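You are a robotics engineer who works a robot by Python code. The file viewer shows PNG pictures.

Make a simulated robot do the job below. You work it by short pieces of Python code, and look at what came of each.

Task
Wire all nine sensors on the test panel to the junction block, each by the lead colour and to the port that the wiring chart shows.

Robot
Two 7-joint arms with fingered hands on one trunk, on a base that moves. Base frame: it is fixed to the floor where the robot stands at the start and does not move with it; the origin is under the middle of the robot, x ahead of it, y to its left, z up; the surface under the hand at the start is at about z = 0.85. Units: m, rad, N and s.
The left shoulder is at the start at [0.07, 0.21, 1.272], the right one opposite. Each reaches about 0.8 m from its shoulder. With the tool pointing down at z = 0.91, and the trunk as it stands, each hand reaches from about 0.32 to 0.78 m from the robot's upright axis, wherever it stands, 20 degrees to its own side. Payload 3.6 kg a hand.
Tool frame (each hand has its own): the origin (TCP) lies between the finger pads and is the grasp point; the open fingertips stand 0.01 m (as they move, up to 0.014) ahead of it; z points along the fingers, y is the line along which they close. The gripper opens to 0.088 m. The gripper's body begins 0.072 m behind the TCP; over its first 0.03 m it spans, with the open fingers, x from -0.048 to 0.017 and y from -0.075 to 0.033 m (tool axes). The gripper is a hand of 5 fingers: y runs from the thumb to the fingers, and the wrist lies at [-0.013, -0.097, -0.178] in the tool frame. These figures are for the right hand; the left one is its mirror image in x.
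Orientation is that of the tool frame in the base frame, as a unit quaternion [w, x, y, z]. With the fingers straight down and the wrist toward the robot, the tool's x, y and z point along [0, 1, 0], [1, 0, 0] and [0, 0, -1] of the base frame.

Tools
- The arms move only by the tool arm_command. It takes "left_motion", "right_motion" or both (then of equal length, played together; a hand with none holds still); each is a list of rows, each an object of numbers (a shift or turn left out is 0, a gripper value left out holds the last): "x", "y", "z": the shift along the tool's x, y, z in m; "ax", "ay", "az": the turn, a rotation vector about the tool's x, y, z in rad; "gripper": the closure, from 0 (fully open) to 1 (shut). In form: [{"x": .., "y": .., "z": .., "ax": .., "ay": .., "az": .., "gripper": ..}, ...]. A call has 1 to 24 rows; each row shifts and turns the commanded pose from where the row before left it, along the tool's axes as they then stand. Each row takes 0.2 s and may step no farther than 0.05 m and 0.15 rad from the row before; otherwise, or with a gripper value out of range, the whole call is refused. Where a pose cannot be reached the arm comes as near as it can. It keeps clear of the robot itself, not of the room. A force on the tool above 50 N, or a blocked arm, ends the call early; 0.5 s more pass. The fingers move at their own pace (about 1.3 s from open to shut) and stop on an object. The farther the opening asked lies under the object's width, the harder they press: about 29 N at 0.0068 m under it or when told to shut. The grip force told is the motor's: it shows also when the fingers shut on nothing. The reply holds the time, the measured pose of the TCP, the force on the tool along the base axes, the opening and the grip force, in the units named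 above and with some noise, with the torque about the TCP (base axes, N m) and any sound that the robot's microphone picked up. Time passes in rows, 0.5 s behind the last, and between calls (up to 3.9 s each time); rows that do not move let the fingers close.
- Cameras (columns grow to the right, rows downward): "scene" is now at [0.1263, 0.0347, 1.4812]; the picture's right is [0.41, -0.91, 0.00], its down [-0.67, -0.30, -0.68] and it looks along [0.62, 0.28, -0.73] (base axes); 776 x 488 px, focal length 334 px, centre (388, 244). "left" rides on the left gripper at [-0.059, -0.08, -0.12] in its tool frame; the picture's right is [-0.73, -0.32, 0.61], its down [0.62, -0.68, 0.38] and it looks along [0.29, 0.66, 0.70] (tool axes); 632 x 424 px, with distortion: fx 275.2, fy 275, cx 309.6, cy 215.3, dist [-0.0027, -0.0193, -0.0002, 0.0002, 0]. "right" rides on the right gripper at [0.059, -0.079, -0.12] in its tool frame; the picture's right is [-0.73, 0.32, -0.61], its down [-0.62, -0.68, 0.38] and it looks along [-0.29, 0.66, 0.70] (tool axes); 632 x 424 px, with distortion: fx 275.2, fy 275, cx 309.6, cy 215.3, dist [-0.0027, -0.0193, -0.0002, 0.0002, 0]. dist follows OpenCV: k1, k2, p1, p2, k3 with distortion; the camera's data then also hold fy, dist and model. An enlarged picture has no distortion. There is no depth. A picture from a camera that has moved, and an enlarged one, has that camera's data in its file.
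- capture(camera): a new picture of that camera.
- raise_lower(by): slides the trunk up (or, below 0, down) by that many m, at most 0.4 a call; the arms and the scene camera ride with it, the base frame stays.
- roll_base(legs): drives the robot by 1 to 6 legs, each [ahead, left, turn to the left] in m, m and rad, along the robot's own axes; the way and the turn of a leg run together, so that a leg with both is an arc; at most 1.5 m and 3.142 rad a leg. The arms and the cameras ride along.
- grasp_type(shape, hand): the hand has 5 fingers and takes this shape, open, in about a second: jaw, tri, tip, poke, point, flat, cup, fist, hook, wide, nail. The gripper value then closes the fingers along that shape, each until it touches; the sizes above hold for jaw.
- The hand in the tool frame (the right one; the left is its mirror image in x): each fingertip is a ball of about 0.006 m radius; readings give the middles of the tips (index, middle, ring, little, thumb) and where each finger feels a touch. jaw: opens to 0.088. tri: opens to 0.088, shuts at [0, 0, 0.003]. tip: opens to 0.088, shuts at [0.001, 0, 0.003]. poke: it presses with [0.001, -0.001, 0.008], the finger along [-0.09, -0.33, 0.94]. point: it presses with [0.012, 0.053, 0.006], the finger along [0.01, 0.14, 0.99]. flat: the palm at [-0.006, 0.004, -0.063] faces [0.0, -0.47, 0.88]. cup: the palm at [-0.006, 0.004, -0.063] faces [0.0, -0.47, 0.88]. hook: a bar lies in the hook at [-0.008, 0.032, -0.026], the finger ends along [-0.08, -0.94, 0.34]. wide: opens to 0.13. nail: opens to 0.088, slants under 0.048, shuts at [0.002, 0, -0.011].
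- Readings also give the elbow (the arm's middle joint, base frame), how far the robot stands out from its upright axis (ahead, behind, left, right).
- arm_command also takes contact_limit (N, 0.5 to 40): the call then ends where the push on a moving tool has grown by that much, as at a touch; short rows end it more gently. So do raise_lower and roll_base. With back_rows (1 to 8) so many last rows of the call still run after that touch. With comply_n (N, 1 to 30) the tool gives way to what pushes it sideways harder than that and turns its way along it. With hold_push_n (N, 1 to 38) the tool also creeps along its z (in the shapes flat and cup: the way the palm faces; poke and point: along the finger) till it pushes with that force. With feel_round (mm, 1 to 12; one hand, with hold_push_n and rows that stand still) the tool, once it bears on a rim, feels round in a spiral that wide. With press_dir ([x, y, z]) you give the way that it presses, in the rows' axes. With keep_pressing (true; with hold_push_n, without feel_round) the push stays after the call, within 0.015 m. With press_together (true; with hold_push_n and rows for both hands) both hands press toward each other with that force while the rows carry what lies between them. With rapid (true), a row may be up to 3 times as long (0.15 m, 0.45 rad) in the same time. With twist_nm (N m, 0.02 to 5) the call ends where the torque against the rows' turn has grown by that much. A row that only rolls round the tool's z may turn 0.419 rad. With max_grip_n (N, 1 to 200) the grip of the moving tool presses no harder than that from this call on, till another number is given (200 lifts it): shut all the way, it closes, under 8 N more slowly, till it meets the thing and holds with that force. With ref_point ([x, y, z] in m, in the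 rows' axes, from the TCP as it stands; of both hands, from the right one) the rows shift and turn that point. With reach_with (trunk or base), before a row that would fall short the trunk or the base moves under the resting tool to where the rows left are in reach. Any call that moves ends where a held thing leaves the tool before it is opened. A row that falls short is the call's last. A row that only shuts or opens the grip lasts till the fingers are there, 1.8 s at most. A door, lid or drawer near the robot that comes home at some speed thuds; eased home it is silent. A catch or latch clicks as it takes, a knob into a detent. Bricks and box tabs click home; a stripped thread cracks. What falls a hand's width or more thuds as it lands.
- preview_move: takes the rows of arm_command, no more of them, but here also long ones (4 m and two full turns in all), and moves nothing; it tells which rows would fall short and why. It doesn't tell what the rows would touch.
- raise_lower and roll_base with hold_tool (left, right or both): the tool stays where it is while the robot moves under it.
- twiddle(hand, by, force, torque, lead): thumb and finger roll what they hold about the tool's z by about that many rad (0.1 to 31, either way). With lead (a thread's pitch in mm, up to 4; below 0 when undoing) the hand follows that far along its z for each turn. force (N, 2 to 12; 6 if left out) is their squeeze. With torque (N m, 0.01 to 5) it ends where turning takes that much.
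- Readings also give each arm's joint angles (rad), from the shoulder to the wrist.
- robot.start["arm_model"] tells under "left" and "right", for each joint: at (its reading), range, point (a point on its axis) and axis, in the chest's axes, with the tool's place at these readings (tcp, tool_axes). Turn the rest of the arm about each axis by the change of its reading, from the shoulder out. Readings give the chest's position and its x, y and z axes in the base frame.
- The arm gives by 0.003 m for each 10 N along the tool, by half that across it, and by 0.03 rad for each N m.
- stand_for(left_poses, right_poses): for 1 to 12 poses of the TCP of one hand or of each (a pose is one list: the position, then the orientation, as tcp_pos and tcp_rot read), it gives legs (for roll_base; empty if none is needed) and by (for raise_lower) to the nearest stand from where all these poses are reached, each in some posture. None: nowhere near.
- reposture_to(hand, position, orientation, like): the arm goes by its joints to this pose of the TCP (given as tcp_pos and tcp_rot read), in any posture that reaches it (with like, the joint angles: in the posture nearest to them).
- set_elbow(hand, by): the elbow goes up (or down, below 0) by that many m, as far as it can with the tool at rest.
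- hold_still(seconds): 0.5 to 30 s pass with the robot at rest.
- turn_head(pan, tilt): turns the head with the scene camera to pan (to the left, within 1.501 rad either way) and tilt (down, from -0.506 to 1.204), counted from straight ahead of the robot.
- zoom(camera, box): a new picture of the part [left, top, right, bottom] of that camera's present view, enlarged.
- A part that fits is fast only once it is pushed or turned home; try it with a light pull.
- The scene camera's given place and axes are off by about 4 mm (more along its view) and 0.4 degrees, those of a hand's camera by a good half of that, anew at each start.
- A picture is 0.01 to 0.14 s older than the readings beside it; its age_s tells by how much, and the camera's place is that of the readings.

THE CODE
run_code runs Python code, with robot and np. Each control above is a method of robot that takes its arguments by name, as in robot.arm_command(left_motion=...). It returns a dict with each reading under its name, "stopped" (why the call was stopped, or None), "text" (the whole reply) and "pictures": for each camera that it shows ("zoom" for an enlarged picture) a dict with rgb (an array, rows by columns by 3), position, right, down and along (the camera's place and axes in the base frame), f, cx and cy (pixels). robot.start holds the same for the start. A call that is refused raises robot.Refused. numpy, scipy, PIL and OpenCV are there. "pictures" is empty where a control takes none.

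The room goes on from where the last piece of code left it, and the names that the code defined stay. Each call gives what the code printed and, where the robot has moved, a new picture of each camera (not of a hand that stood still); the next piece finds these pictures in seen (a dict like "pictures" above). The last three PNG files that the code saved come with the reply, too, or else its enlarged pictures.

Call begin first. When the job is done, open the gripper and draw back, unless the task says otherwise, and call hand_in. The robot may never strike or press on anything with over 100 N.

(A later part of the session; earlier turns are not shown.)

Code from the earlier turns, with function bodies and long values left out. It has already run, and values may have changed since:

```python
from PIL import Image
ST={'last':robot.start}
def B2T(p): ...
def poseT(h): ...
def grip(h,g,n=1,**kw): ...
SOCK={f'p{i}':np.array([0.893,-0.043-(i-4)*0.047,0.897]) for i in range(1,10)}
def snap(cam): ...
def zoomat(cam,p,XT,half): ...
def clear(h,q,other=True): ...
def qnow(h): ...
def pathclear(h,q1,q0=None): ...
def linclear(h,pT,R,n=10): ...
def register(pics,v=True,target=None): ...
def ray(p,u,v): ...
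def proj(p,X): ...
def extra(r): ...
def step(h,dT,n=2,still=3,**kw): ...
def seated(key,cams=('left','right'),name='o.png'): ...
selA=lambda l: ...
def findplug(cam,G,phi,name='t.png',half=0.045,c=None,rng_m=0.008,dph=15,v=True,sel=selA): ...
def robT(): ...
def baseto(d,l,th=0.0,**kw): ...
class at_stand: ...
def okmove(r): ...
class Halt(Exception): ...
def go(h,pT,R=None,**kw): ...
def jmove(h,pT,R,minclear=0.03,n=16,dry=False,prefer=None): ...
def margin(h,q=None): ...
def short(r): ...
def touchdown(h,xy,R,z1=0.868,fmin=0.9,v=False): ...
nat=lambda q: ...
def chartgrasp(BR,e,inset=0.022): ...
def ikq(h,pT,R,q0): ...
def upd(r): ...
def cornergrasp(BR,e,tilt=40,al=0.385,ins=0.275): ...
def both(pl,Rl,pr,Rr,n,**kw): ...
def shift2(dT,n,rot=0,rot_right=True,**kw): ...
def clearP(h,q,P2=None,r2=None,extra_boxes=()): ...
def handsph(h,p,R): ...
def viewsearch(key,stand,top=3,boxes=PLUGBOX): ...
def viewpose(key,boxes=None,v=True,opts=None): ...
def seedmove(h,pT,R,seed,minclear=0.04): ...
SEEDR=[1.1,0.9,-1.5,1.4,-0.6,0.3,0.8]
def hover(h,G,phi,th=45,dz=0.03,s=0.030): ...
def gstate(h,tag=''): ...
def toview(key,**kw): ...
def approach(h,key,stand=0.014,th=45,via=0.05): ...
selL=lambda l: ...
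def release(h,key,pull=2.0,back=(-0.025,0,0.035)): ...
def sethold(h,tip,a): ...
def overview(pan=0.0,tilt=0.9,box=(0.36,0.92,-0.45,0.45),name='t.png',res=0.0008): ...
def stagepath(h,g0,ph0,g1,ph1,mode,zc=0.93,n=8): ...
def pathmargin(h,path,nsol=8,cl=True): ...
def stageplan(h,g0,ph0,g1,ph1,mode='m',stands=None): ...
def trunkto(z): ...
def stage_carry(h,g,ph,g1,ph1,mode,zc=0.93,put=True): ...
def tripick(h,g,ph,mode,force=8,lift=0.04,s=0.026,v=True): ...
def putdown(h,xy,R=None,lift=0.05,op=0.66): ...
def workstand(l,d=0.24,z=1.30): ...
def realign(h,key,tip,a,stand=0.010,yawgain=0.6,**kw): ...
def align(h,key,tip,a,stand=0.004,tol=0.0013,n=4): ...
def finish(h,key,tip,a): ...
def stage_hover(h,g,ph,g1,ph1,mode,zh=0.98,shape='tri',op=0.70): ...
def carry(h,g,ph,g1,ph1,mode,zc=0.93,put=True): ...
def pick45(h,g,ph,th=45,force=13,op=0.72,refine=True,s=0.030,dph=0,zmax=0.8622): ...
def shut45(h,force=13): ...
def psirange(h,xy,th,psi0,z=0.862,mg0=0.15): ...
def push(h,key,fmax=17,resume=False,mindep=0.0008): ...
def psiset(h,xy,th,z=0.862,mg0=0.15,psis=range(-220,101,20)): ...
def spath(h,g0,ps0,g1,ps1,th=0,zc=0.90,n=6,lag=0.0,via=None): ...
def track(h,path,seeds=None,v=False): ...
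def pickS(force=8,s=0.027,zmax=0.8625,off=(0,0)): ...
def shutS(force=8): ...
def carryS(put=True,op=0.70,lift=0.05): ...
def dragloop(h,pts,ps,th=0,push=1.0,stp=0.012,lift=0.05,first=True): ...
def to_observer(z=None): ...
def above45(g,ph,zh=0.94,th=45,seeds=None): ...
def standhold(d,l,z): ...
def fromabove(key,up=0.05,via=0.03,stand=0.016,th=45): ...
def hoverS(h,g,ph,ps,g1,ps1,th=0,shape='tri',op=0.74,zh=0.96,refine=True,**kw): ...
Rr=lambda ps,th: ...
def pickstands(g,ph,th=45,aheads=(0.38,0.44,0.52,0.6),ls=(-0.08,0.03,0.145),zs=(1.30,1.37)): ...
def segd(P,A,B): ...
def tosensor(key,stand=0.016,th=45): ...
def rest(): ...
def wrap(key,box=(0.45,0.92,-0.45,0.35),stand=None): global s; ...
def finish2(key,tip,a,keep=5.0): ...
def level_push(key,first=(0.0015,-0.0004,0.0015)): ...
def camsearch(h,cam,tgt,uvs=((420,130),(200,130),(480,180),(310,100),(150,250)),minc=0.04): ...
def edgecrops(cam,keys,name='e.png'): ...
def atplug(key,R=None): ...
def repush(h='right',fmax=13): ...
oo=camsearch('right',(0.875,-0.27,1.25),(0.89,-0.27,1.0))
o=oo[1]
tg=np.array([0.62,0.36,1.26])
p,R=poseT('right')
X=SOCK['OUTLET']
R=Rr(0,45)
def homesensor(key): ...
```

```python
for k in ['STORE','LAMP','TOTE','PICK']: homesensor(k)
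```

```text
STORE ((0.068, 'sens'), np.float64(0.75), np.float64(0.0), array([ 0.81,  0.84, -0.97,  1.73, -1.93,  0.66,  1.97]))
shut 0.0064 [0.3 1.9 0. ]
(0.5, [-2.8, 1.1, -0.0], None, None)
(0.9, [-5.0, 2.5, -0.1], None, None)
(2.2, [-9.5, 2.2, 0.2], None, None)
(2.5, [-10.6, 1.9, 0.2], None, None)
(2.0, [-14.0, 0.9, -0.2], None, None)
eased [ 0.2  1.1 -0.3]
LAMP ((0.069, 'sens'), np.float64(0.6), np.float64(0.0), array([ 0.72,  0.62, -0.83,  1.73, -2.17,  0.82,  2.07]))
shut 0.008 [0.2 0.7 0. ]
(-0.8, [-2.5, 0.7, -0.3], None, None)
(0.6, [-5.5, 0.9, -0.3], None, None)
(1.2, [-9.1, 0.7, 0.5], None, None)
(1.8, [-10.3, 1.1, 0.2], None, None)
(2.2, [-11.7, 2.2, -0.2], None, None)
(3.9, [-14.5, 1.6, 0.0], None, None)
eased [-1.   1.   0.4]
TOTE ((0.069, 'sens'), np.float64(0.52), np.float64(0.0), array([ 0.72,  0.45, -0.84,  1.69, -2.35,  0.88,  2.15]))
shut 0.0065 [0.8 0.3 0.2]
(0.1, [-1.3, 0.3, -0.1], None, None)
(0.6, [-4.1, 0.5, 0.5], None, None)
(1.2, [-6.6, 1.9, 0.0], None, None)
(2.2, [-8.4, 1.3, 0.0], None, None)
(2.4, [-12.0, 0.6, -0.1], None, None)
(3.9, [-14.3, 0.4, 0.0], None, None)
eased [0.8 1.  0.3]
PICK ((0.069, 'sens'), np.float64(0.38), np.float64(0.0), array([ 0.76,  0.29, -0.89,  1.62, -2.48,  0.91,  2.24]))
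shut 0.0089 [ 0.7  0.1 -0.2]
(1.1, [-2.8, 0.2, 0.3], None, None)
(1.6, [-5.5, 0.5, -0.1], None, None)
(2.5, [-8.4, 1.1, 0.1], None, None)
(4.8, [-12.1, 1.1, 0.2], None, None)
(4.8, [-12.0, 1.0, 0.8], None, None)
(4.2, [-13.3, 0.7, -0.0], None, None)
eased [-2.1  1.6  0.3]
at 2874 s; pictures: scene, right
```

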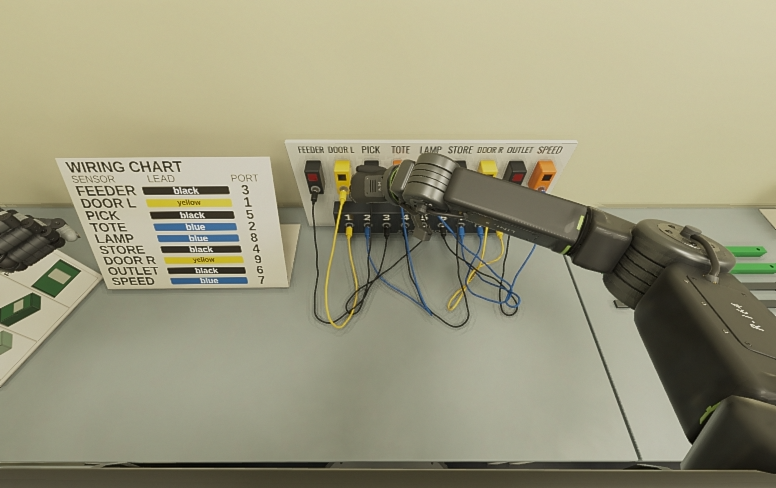

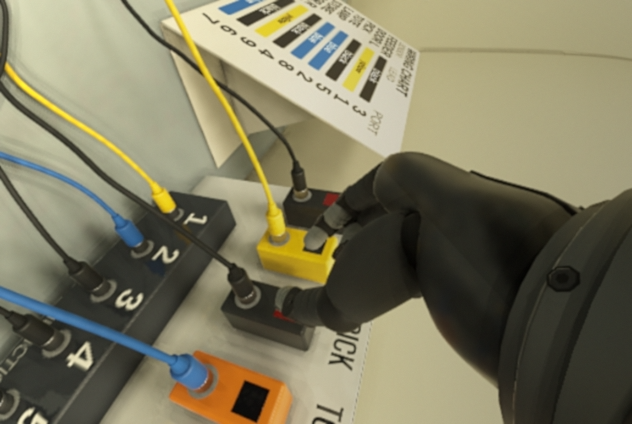

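```python
p,R=poseT('right');go('right',p+[-0.04,0,0.04],R,step=0.02)
with at_stand(0.24,0.12): print(clear('left',qnow('left')),clear('right',qnow('right')))
baseto(0.24,0.12)
for k in ['DOOR L','FEEDER']: homesensor(k)
```

```text
(0.242, 'mailer') (0.127, 'chart')
base [0.2427 0.1192 0.006 ] None {}
DOOR L ((0.069, 'sens'), np.float64(0.36), np.float64(0.0), array([ 0.73,  0.44, -0.85,  1.68, -2.35,  0.88,  2.16]))
shut 0.0053 [-1.8  0.3  0.1]
Traceback (most recent call last):
  File "code249", line 4, in <module>
    for k in ['DOOR L','FEEDER']: homesensor(k)
                                  ~~~~~~~~~~^^^
  File "code247", line 14, in homesensor
    repush()
    ~~~~~~^^
  File "code245", line 3, in repush
    if r[h+'_width']<0.006: grip(h,0.68,3);raise Halt('not on the plug')
                                           ^^^^^^^^^^^^^^^^^^^^^^^^^^^^^
Halt: not on the plug
at 2888 s; pictures: scene, right, left
```

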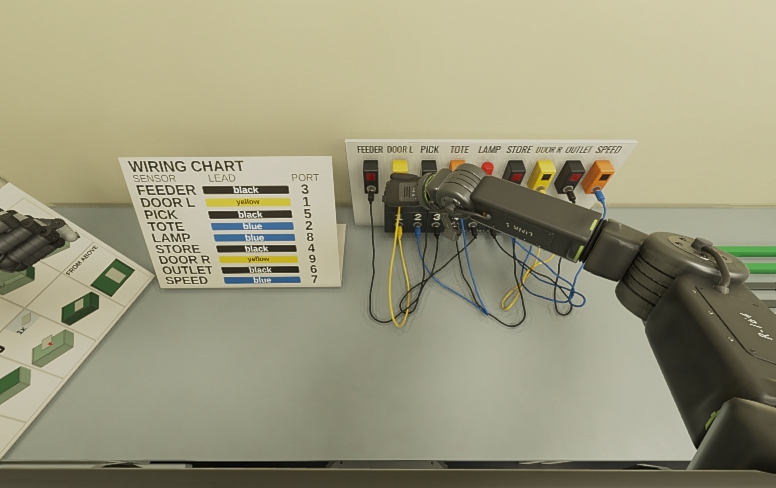

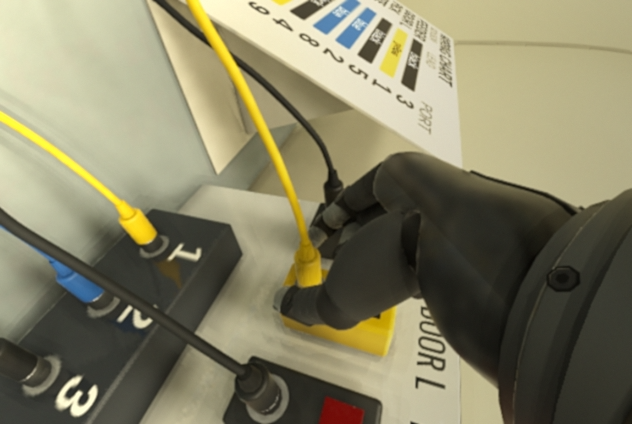

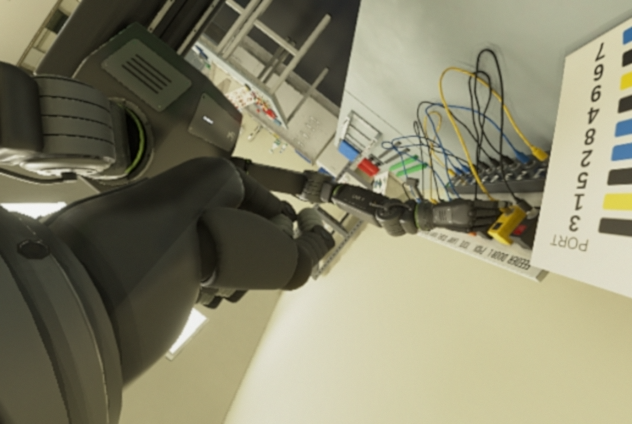

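```python
print(poseT('right')[0]-atplug('DOOR L')[0])
ims=[]
for cam in ('right','scene','left'):
    c=snap(cam);z=zoomat(cam,c,SOCK['DOOR L']-[0.02,0,0],0.04)
    if z is not None: ims.append(z['rgb'][:421,:632])
Image.fromarray(np.hstack(ims)).save('o.png')
```

```text
[-0.0003 -0.0012 -0.0004]
at 2888 s; pictures: o.png
```

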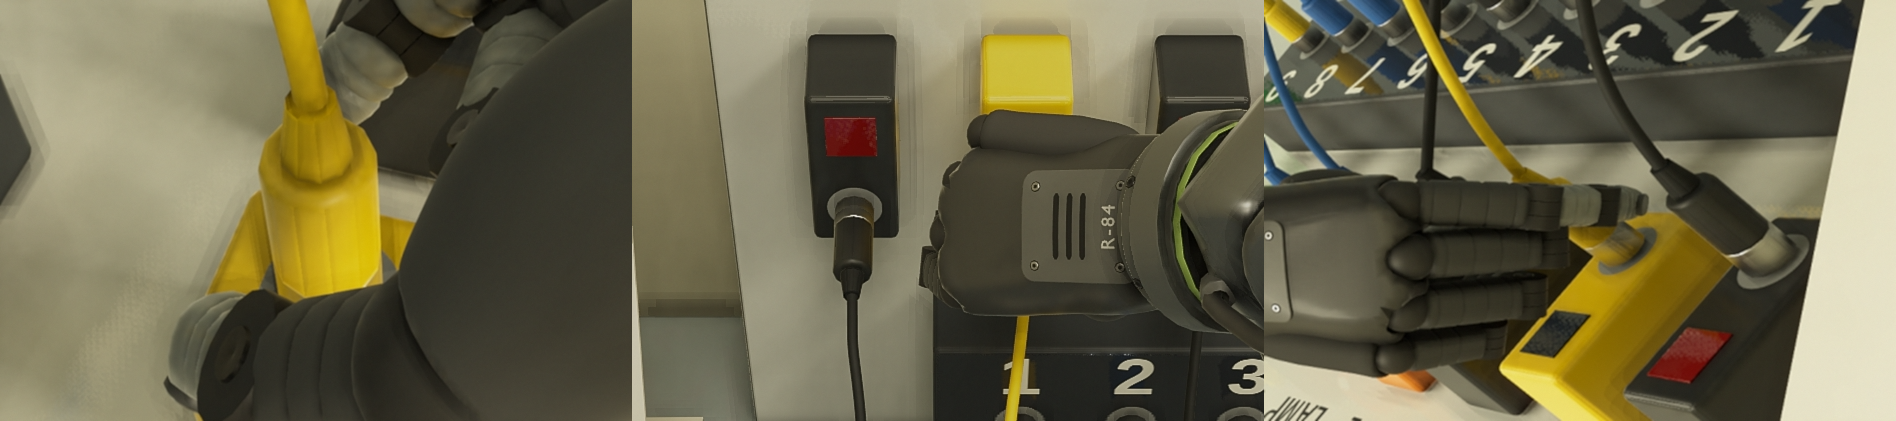

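```python
def atplug(key,R=None):
    R=Rr(0,45) if R is None else R
    return SOCK[key]+[-0.024,0,0.002]-R@np.array([0.001,0,0.002]),R
p,R=atplug('DOOR L');go('right',p,R,step=0.003,contact_limit=3)
repush()
p,R=poseT('right');go('right',p+[-0.02,0,0.028],R,step=0.01);go('right',p+[-0.04,0,0.055],R,step=0.015)
homesensor('FEEDER')
```

```text
shut 0.0076 [ 1.2 -1.6  0.1]
(-0.0, [-1.5, -0.4, 0.2], None, None)
(0.5, [-4.5, -0.3, 0.2], None, None)
(2.1, [-7.0, 0.4, 0.1], None, None)
(3.5, [-9.3, 1.2, 0.0], None, None)
(3.9, [-12.2, -0.3, -0.2], None, None)
(4.3, [-14.8, -1.3, -0.2], None, None)
eased [-1.6  0.6  0. ]
FEEDER ((0.063, 'chart'), np.float64(0.38), np.float64(0.0), array([ 0.76,  0.29, -0.9 ,  1.61, -2.48,  0.91,  2.25]))
shut 0.0074 [ 2.7 -1.5  1. ]
(-0.3, [0.8, 1.2, 0.8], None, None)
(-0.0, [-3.7, 1.8, 0.2], None, None)
(0.2, [-6.6, 1.3, -0.1], None, None)
(1.7, [-10.0, 0.7, 0.1], None, None)
(2.1, [-12.0, -0.0, 0.0], None, None)
(3.1, [-11.9, -2.0, 0.2], None, None)
(2.8, [-14.8, -0.3, -0.0], None, None)
eased [-0.5  0.1  0.3]
at 2934 s; pictures: scene, right
```

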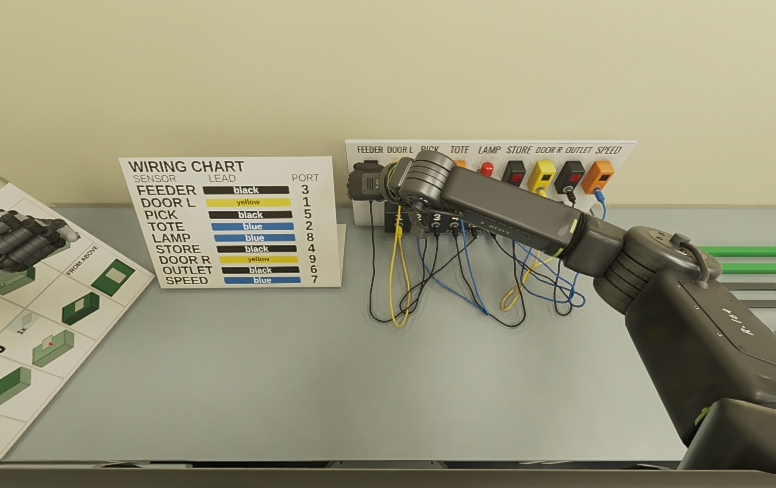

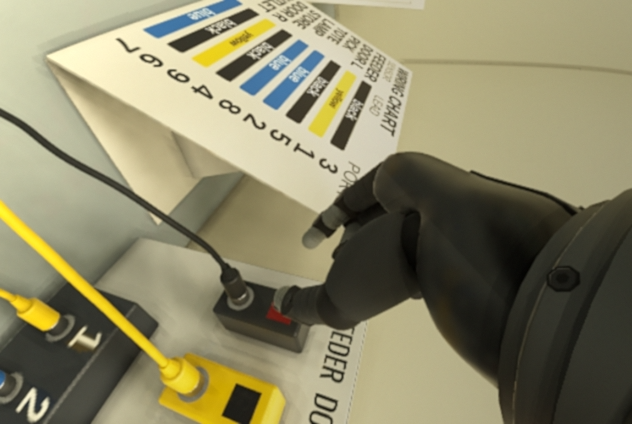

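```python
p,R=poseT('right');go('right',p+[-0.06,0,0.03],R,step=0.02)
p,R=atplug('p2');zt=R[:,2]
print(track('right',[(p-0.17*zt,R),(p-0.08*zt,R),(p,R)],seeds=[SEEDR,qnow('right')],v=True)[:3])
print(linclear('right',p-0.17*zt,R))
go('right',p-0.17*zt+[0,0,0.03],R,step=0.02);go('right',p-0.13*zt,R,step=0.01)
print(linclear('right',p,R))
```

```text
[ 1.   0.9 -1.6  2.   0.4 -0.5 -0.2] [0.52 0.92 0.68] [ 1.1  0.4 -1.9  1.1  0.8  0.  -0.4]
    [ 0.3  0.5 -0.5  2.  -2.4  0.9  2. ] [0.42 0.57 0.77] [ 0.6  0.4 -0.9  1.1 -1.9  0.5  1.5]
(0.52, array([ 1.05,  0.86, -1.58,  2.  ,  0.41, -0.51, -0.2 ]), (0.024, 'block'))
((0.131, 'chart'), np.float64(0.29), np.float64(0.0), array([ 0.25,  0.49, -0.54,  2.  , -2.45,  0.95,  1.98]))
((0.024, 'block'), np.float64(0.5), np.float64(0.0), array([ 0.74,  0.43, -1.14,  1.13, -1.81,  0.35,  1.59]))
at 2940 s; pictures: scene, right
```

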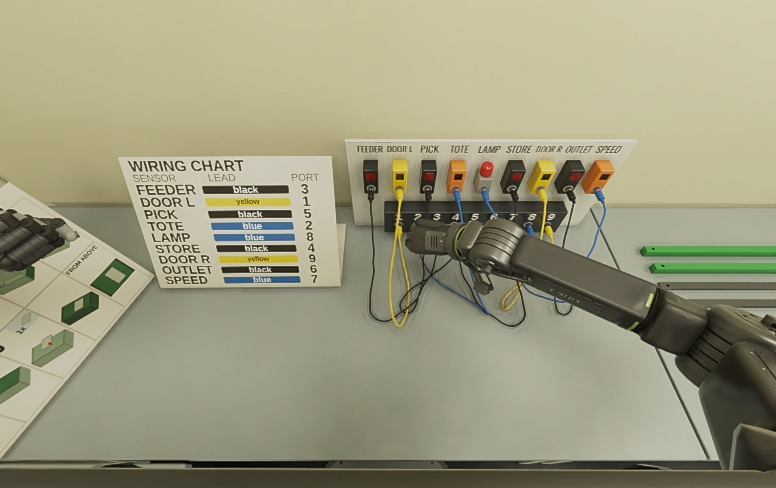

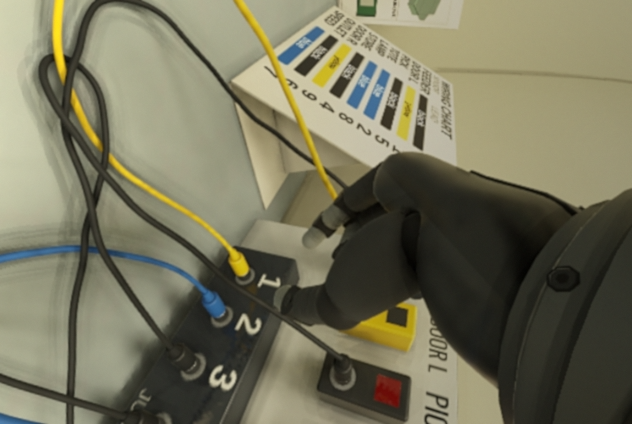

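```python
def tri(key,half=0.09,name='o.png',off=(-0.06,0,0.04)):
    ims=[]
    for cam in ('right','scene','left'):
        c=snap(cam);z=zoomat(cam,c,SOCK[key]+np.array(off),half)
        if z is not None: ims.append(z['rgb'][:421,:632])
    Image.fromarray(np.hstack(ims)).save(name)
p,R=atplug('p2');zt=R[:,2]
go('right',p-0.125*zt+[0,-0.011,0],R,step=0.01)
go('right',p-0.06*zt+[0,-0.011,0],R,step=0.006,contact_limit=2.5)
r=upd(robot.hold_still(seconds=0.5));print(B2T(r['right_mean force']).round(1),r.get('right_touch'))
tri('p2',0.12)
```

```text
[0.2 0.  0.5] None
at 2944 s; pictures: scene, right, o.png
```

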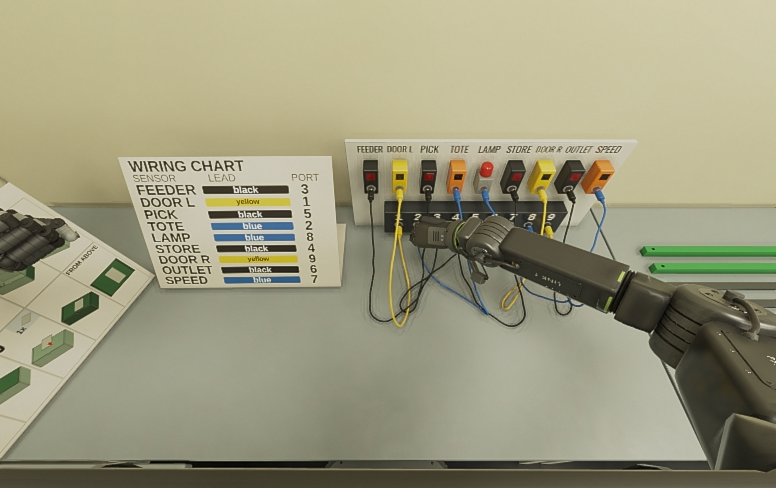

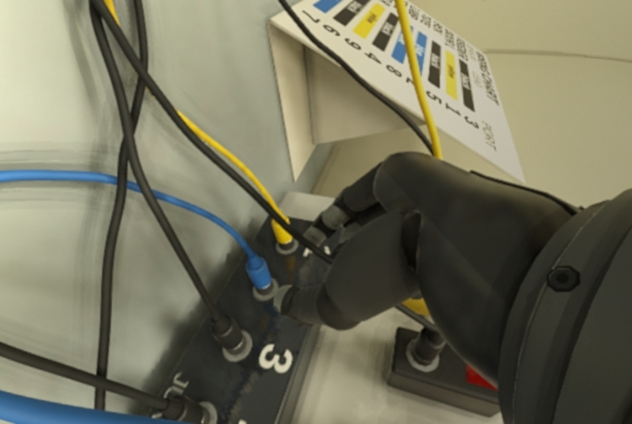

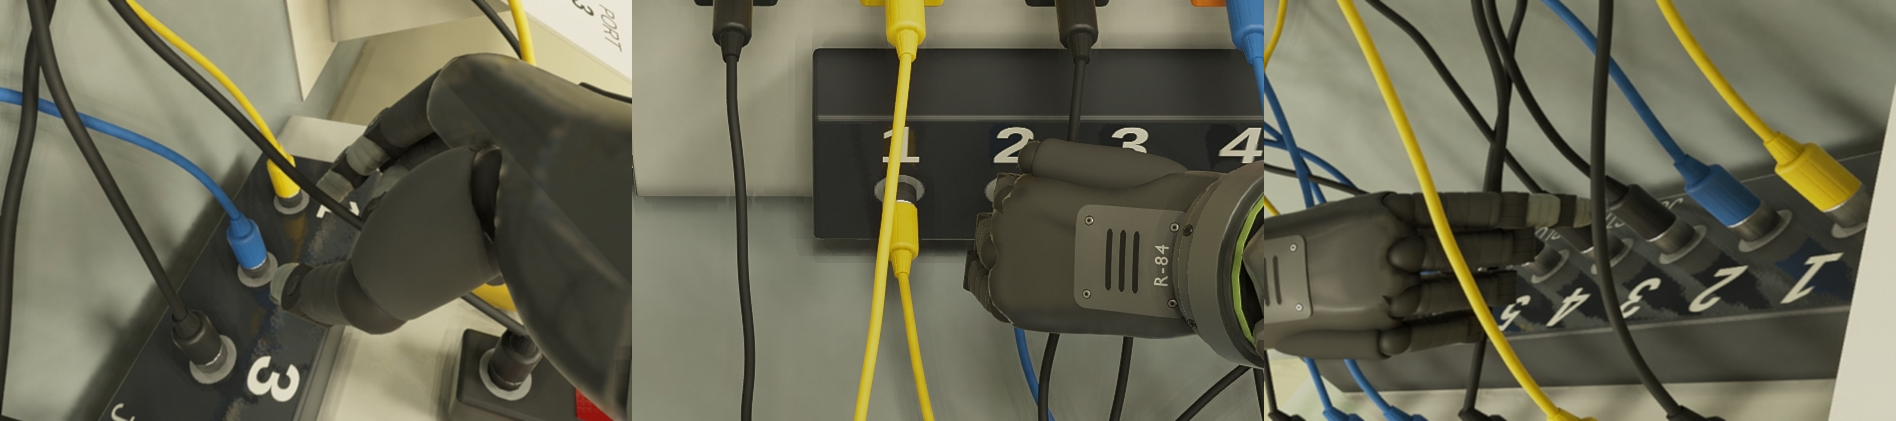

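```python
go('right',p-0.035*zt,R,step=0.006,contact_limit=2.5)
go('right',p,R,step=0.005,contact_limit=3)
r=upd(robot.hold_still(seconds=0.5));print(poseT('right')[0]-p,B2T(r['right_mean force']).round(1),r.get('right_touch'))
tri('p2',0.10,off=(-0.04,0,0.03))
```

```text
[-0.0002  0.0012 -0.0002] [ 0.2 -0.1  0.1] None
at 2949 s; pictures: scene, right, o.png
```

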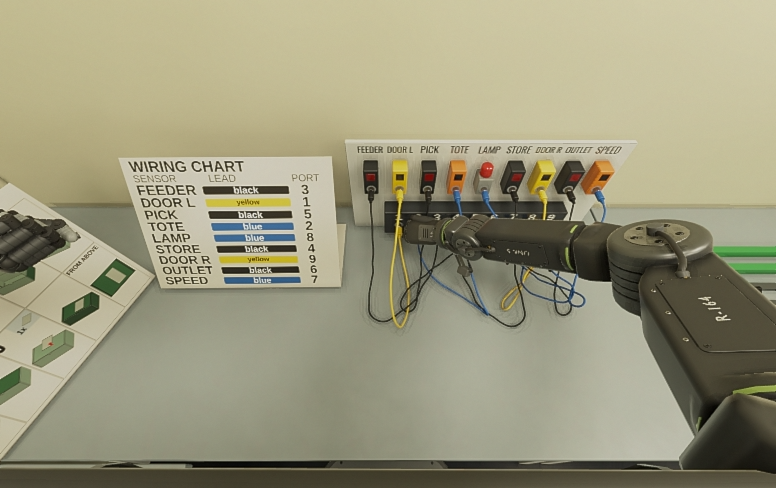

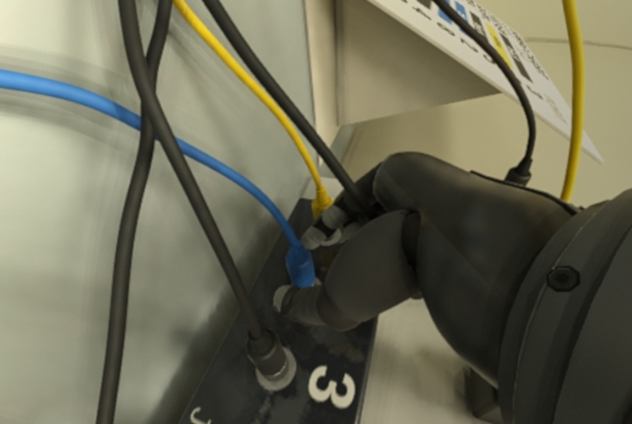

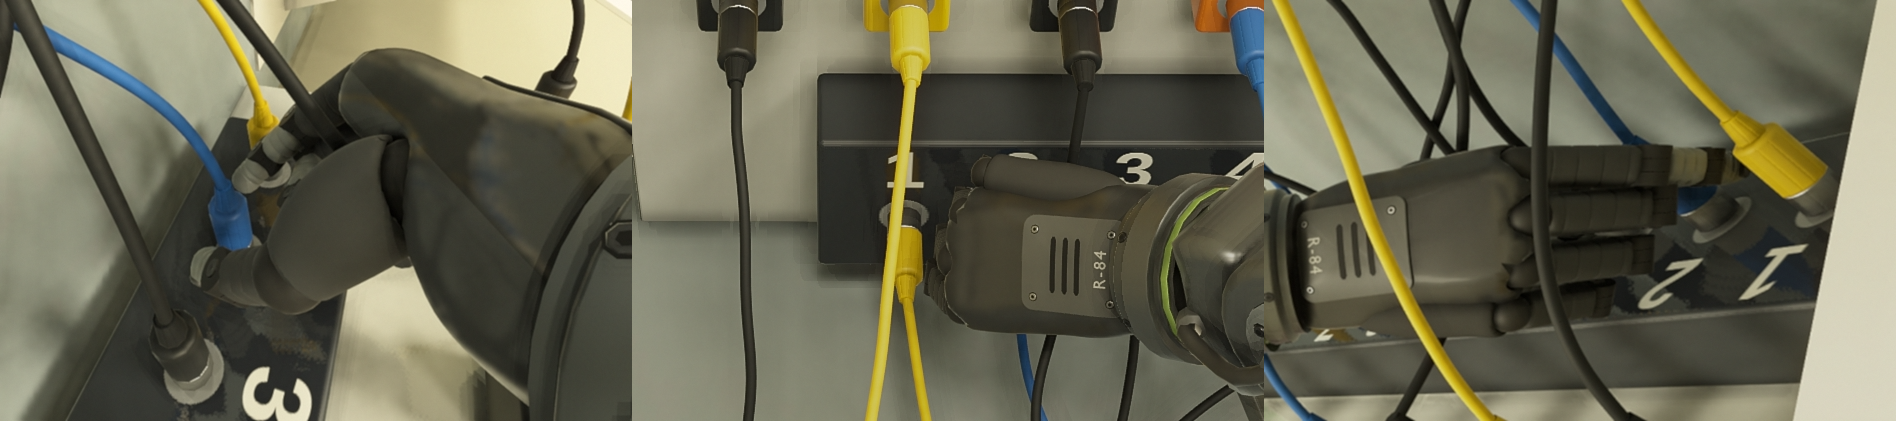

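```python
repush()
p,R=atplug('p2');zt=R[:,2]
go('right',p-0.04*zt,R,step=0.006,contact_limit=3)
go('right',p-0.125*zt+[0,-0.011,0],R,step=0.006,contact_limit=2.5)
p,R=atplug('p4')
print(linclear('right',p-0.125*zt+[0,0.008,0],R))
go('right',p-0.125*zt+[0,0.008,0],R,step=0.01,contact_limit=2.5)
print(linclear('right',p,R))
go('right',p-0.09*zt+[0,0.008,0],R,step=0.006,contact_limit=2.5)
tri('p4',0.12)
```

```text
shut 0.0007 [-2.5  0.9  0. ]
Traceback (most recent call last):
  File "code255", line 1, in <module>
    repush()
    ~~~~~~^^
  File "code245", line 3, in repush
    if r[h+'_width']<0.006: grip(h,0.68,3);raise Halt('not on the plug')
                                           ^^^^^^^^^^^^^^^^^^^^^^^^^^^^^
Halt: not on the plug
at 2954 s; pictures: scene
```

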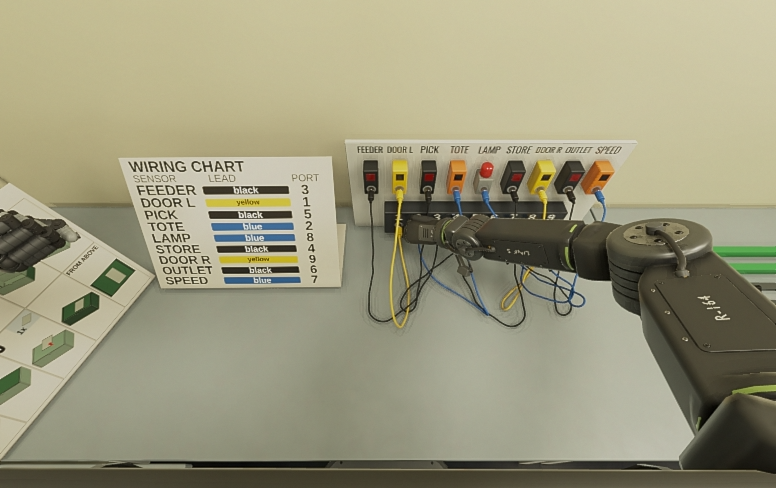

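```python
print(poseT('right')[0]-atplug('p2')[0], ST['last']['right_width'])
tri('p2',0.04,off=(-0.02,0,0.0),name='o1.png')
r=grip(h:='right',1.0,4,max_grip_n=4);r=upd(robot.hold_still(seconds=0.5));print({k:v for k,v in r.items() if k.startswith('right') and ('tip' in k or 'touch' in k or 'width' in k or 'force' in k)})
tri('p2',0.04,off=(-0.02,0,0.0),name='o2.png')
```

```text
[ 0.0016 -0.0002 -0.0012] 0.0289
{'right_force': [-0.1, -1.3, -0.3], 'right_mean force': [-0.5, -0.64, 0.14], 'right_width': 0.0067, 'right_gripper_force': 3.5, 'right_fingertips': [[0.0005, 0.009, 0.004], [-0.0072, -0.0029, -0.0458], [-0.0205, -0.005, -0.0522], [-0.0306, -0.0058, -0.0562], [0.0002, -0.0118, 0.0026]], 'right_touch': [[-0.0003, 0.0055, 0.0041], None, None, None, [0.0007, -0.0078, 0.0026]]}
at 2957 s; pictures: scene, right, o1.png, o2.png
```

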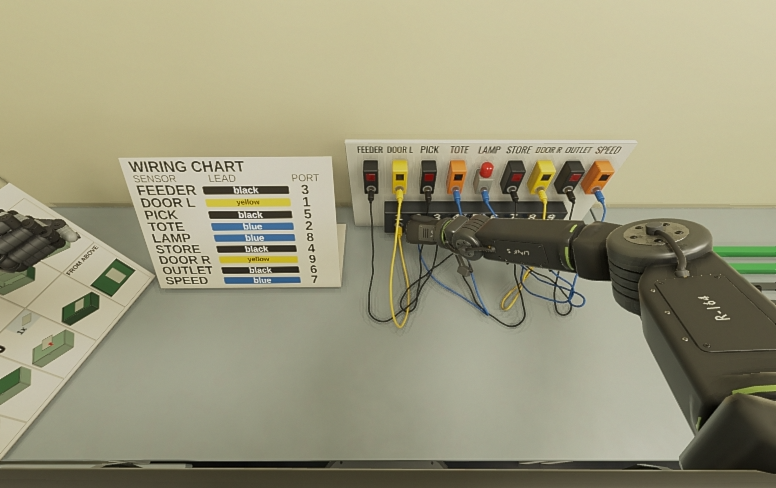

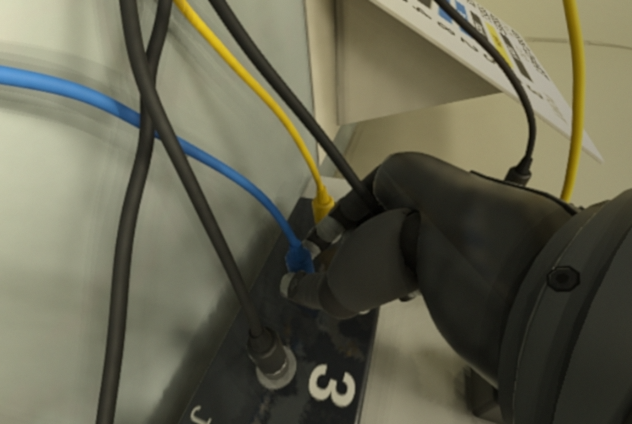

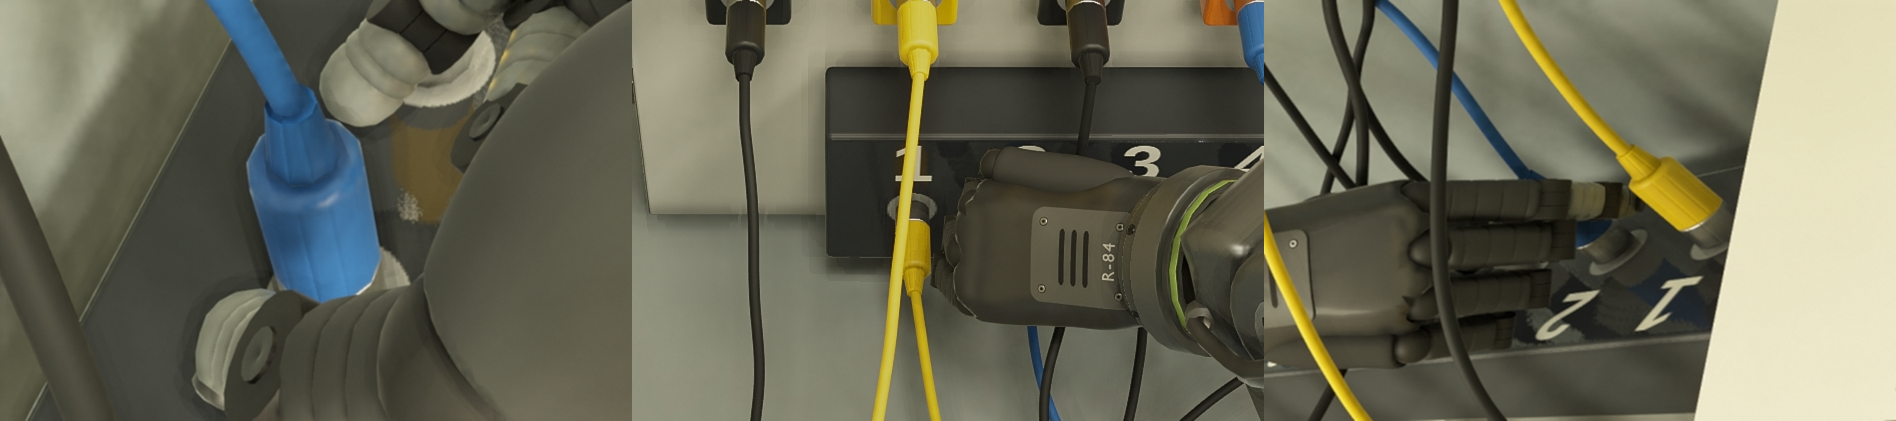

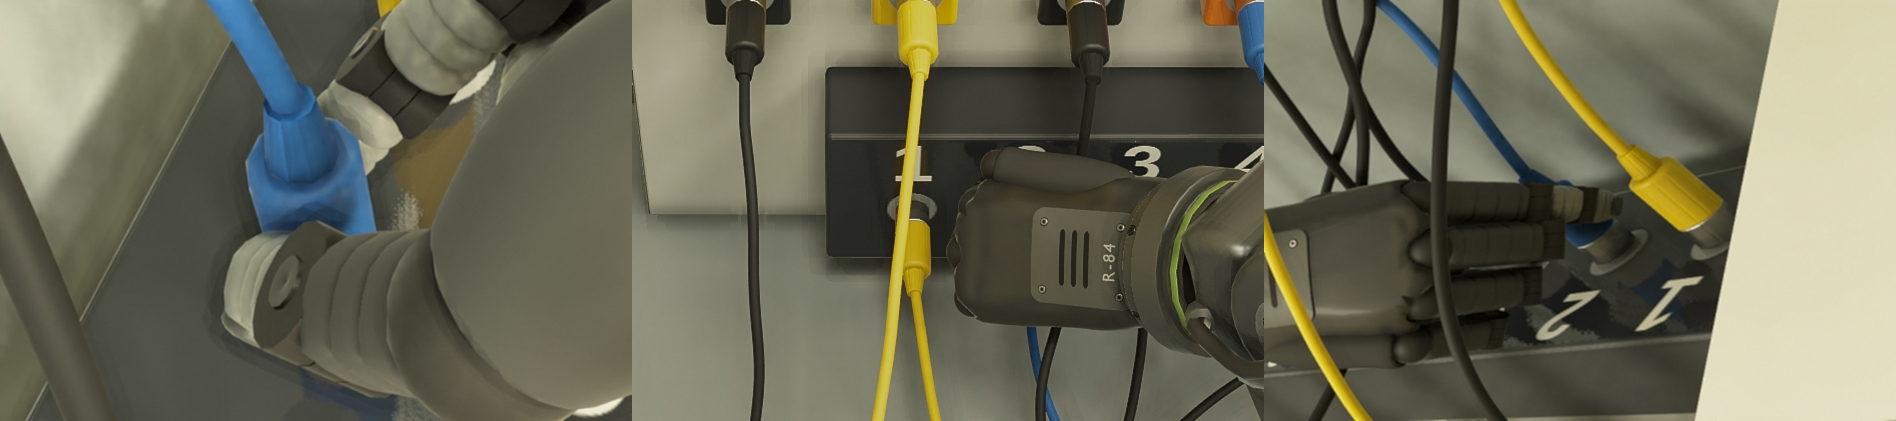

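```python
def repush(h='right',fmax=13):
    grip(h,1.0,4,max_grip_n=13);r,F=step(h,[0,0,0],n=1,still=3);t=r.get(h+'_touch');p0=poseT(h)[0];log=[]
    w=t and t[0] and t[4] and np.linalg.norm(np.array(t[0])-t[4])
    print('shut',r[h+'_width'],w and round(w,4),t and [t[0],t[4]],F.round(1))
    if not w or w<0.009: grip(h,0.68,3);raise Halt('not on the plug')
    for i in range(14):
        lat=np.clip(F[1:]*0.00025,-0.001,0.001)*(np.abs(F[1:])>1.2)
        r,F=step(h,[0.002 if -F[0]<fmax-4 else 0.001,lat[0],lat[1]],n=2,still=3,contact_limit=9);log.append((round(float((poseT(h)[0]-p0)[0]*1000),1),round(float(F[0]),1))+((r.get('heard'),r['stopped']) if r.get('heard') or r['stopped'] else ()))
        if -F[0]>fmax or r['stopped'] or (poseT(h)[0]-p0)[0]>0.012: break
    print(log)
    for i in range(8):
        if F[0]>-4: break
        r,F=step(h,[-0.0015,0,0],n=1,still=3)
    print('eased',F.round(1));grip(h,0.68,3)
repush()
p,R=atplug('p2');zt=R[:,2]
go('right',p-0.04*zt,R,step=0.006,contact_limit=4)
go('right',p-0.125*zt+[0,-0.011,0],R,step=0.006,contact_limit=2.5)
p,R=atplug('p4')
print(linclear('right',p-0.125*zt+[0,0.008,0],R))
go('right',p-0.125*zt+[0,0.008,0],R,step=0.01,contact_limit=2.5)
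print(linclear('right',p,R))
go('right',p-0.09*zt+[0,0.008,0],R,step=0.006,contact_limit=2.5)
tri('p4',0.12)
```

```text
shut 0.0066 0.0137 [[-0.0004, 0.0059, 0.0028], [0.0001, -0.0078, 0.0032]] [-1.3 -0.3  0.1]
[(0.7, -4.4), (1.2, -7.3), (1.8, -8.9), (3.8, -10.5), (4.4, -12.3), (3.1, -14.2)]
eased [-2.3  1.7  1. ]
((0.112, 'sens'), np.float64(0.54), np.float64(0.0), array([ 0.33,  0.73, -0.6 ,  1.8 , -2.09,  0.7 ,  1.78]))
((0.023, 'block'), np.float64(0.77), np.float64(0.0), array([ 0.74,  0.59, -1.13,  1.1 , -1.31,  0.39,  1.11]))
at 2983 s; pictures: scene, right, o.png
```

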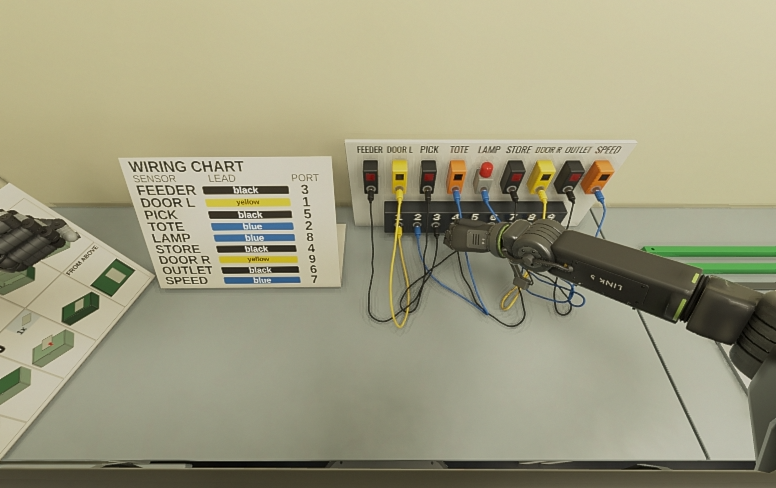

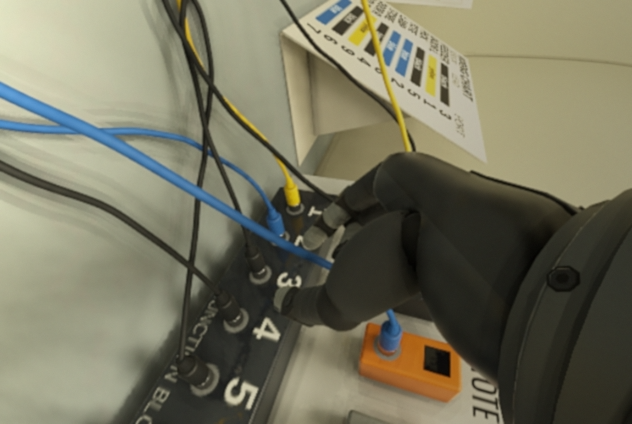

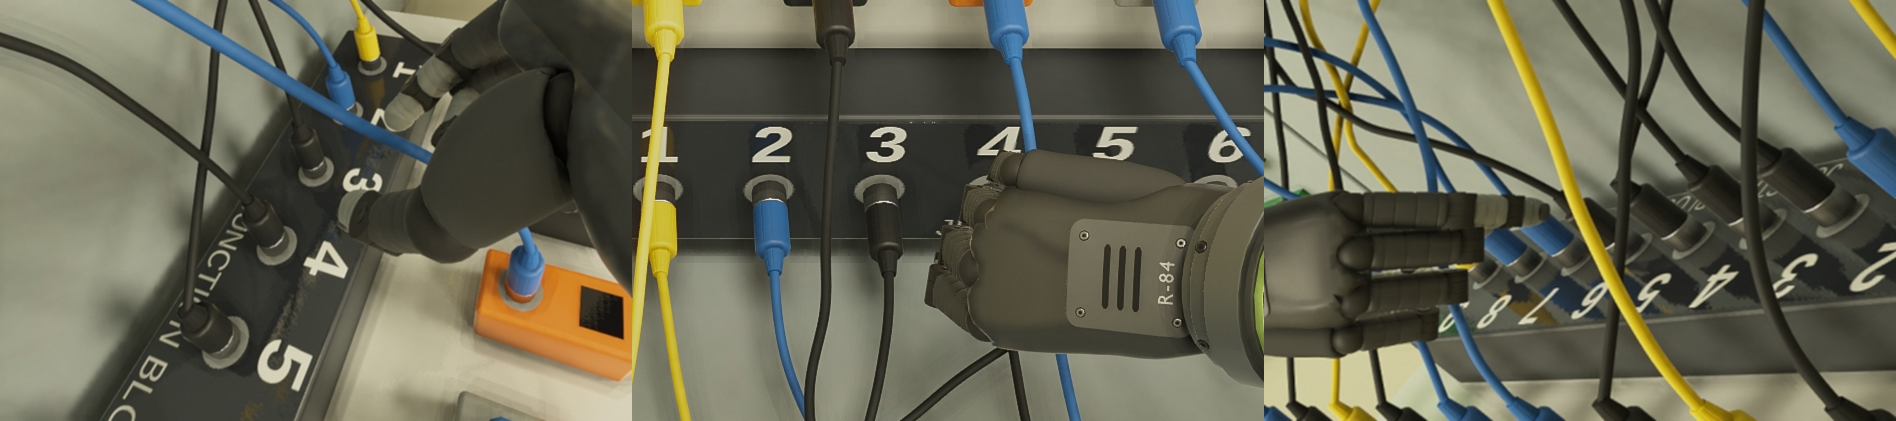

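```python
def toport(key):
    p,R=atplug(key);zt=R[:,2]
    go('right',p-0.04*zt,R,step=0.006,contact_limit=2.5)
    go('right',p,R,step=0.005,contact_limit=3)
    r=upd(robot.hold_still(seconds=0.5));print(key,poseT('right')[0]-p,B2T(r['right_mean force']).round(1),r.get('right_touch'))
def offport(key,back=0.04):
    p,R=atplug(key);go('right',p-back*R[:,2],R,step=0.006,contact_limit=4)
toport('p4');repush();offport('p4')
toport('p3');tri('p3',0.10,off=(-0.04,0,0.03))
```

```text
p4 [ 0.0009  0.0002 -0.002 ] [-0.3  0.1  0.4] None
shut 0.0068 0.0146 [[0.0085, 0.0048, 0.0034], [0.0001, -0.0071, 0.0032]] [ 2.  -2.5  1.9]
[(0.3, 0.9), (0.9, -2.7), (1.1, -4.3), (2.4, -7.9), (3.1, -10.4), (3.2, -12.7), (3.3, -12.7), (5.3, -14.4)]
eased [-3.  -2.1  0.2]
p3 [ 0.001  -0.0004  0.0008] [-0.1  0.3  0.6] None
at 3015 s; pictures: scene, right, o.png
```

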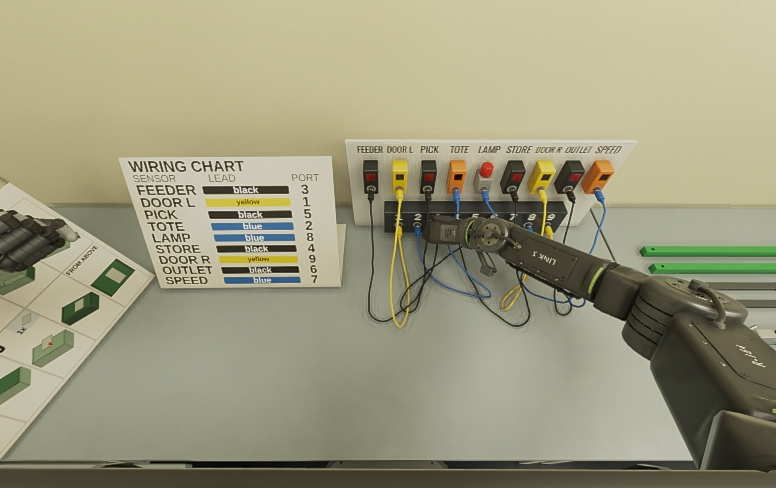

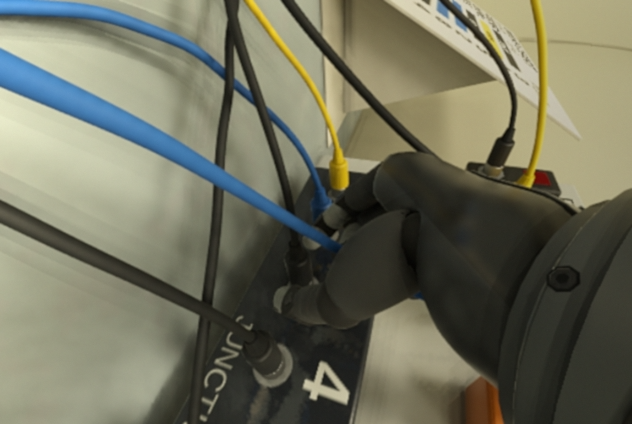

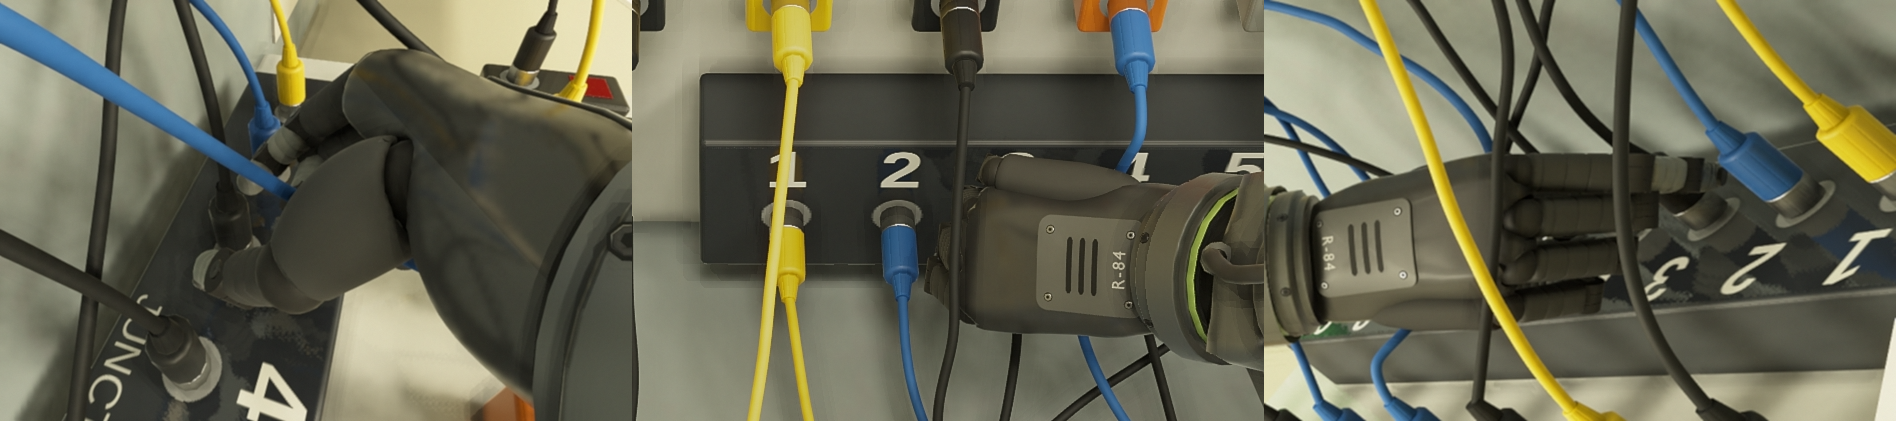

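```python
repush();offport('p3')
p,R=atplug('p4');zt=R[:,2]
go('right',p-0.06*zt+[0,0.012,0],R,step=0.006,contact_limit=2.5)
go('right',p-0.13*zt+[0,0.008,0],R,step=0.006,contact_limit=2.5)
r=upd(robot.hold_still(seconds=0.5));print(B2T(r['right_mean force']).round(1),r.get('right_touch'))
tri('p4',0.14)
```

```text
shut 0.0083 0.0138 [[0.0046, 0.006, 0.0024], [0.0012, -0.0074, 0.0019]] [ 2.7 -1.   0.8]
[(-0.2, -1.5), (0.8, -5.0), (0.6, -8.3), (2.6, -10.2), (4.1, -11.2), (4.3, -13.3)]
eased [-2.2 -0.8  1.1]
[ 0.1 -0.5  0.1] None
at 3038 s; pictures: scene, right, o.png
```

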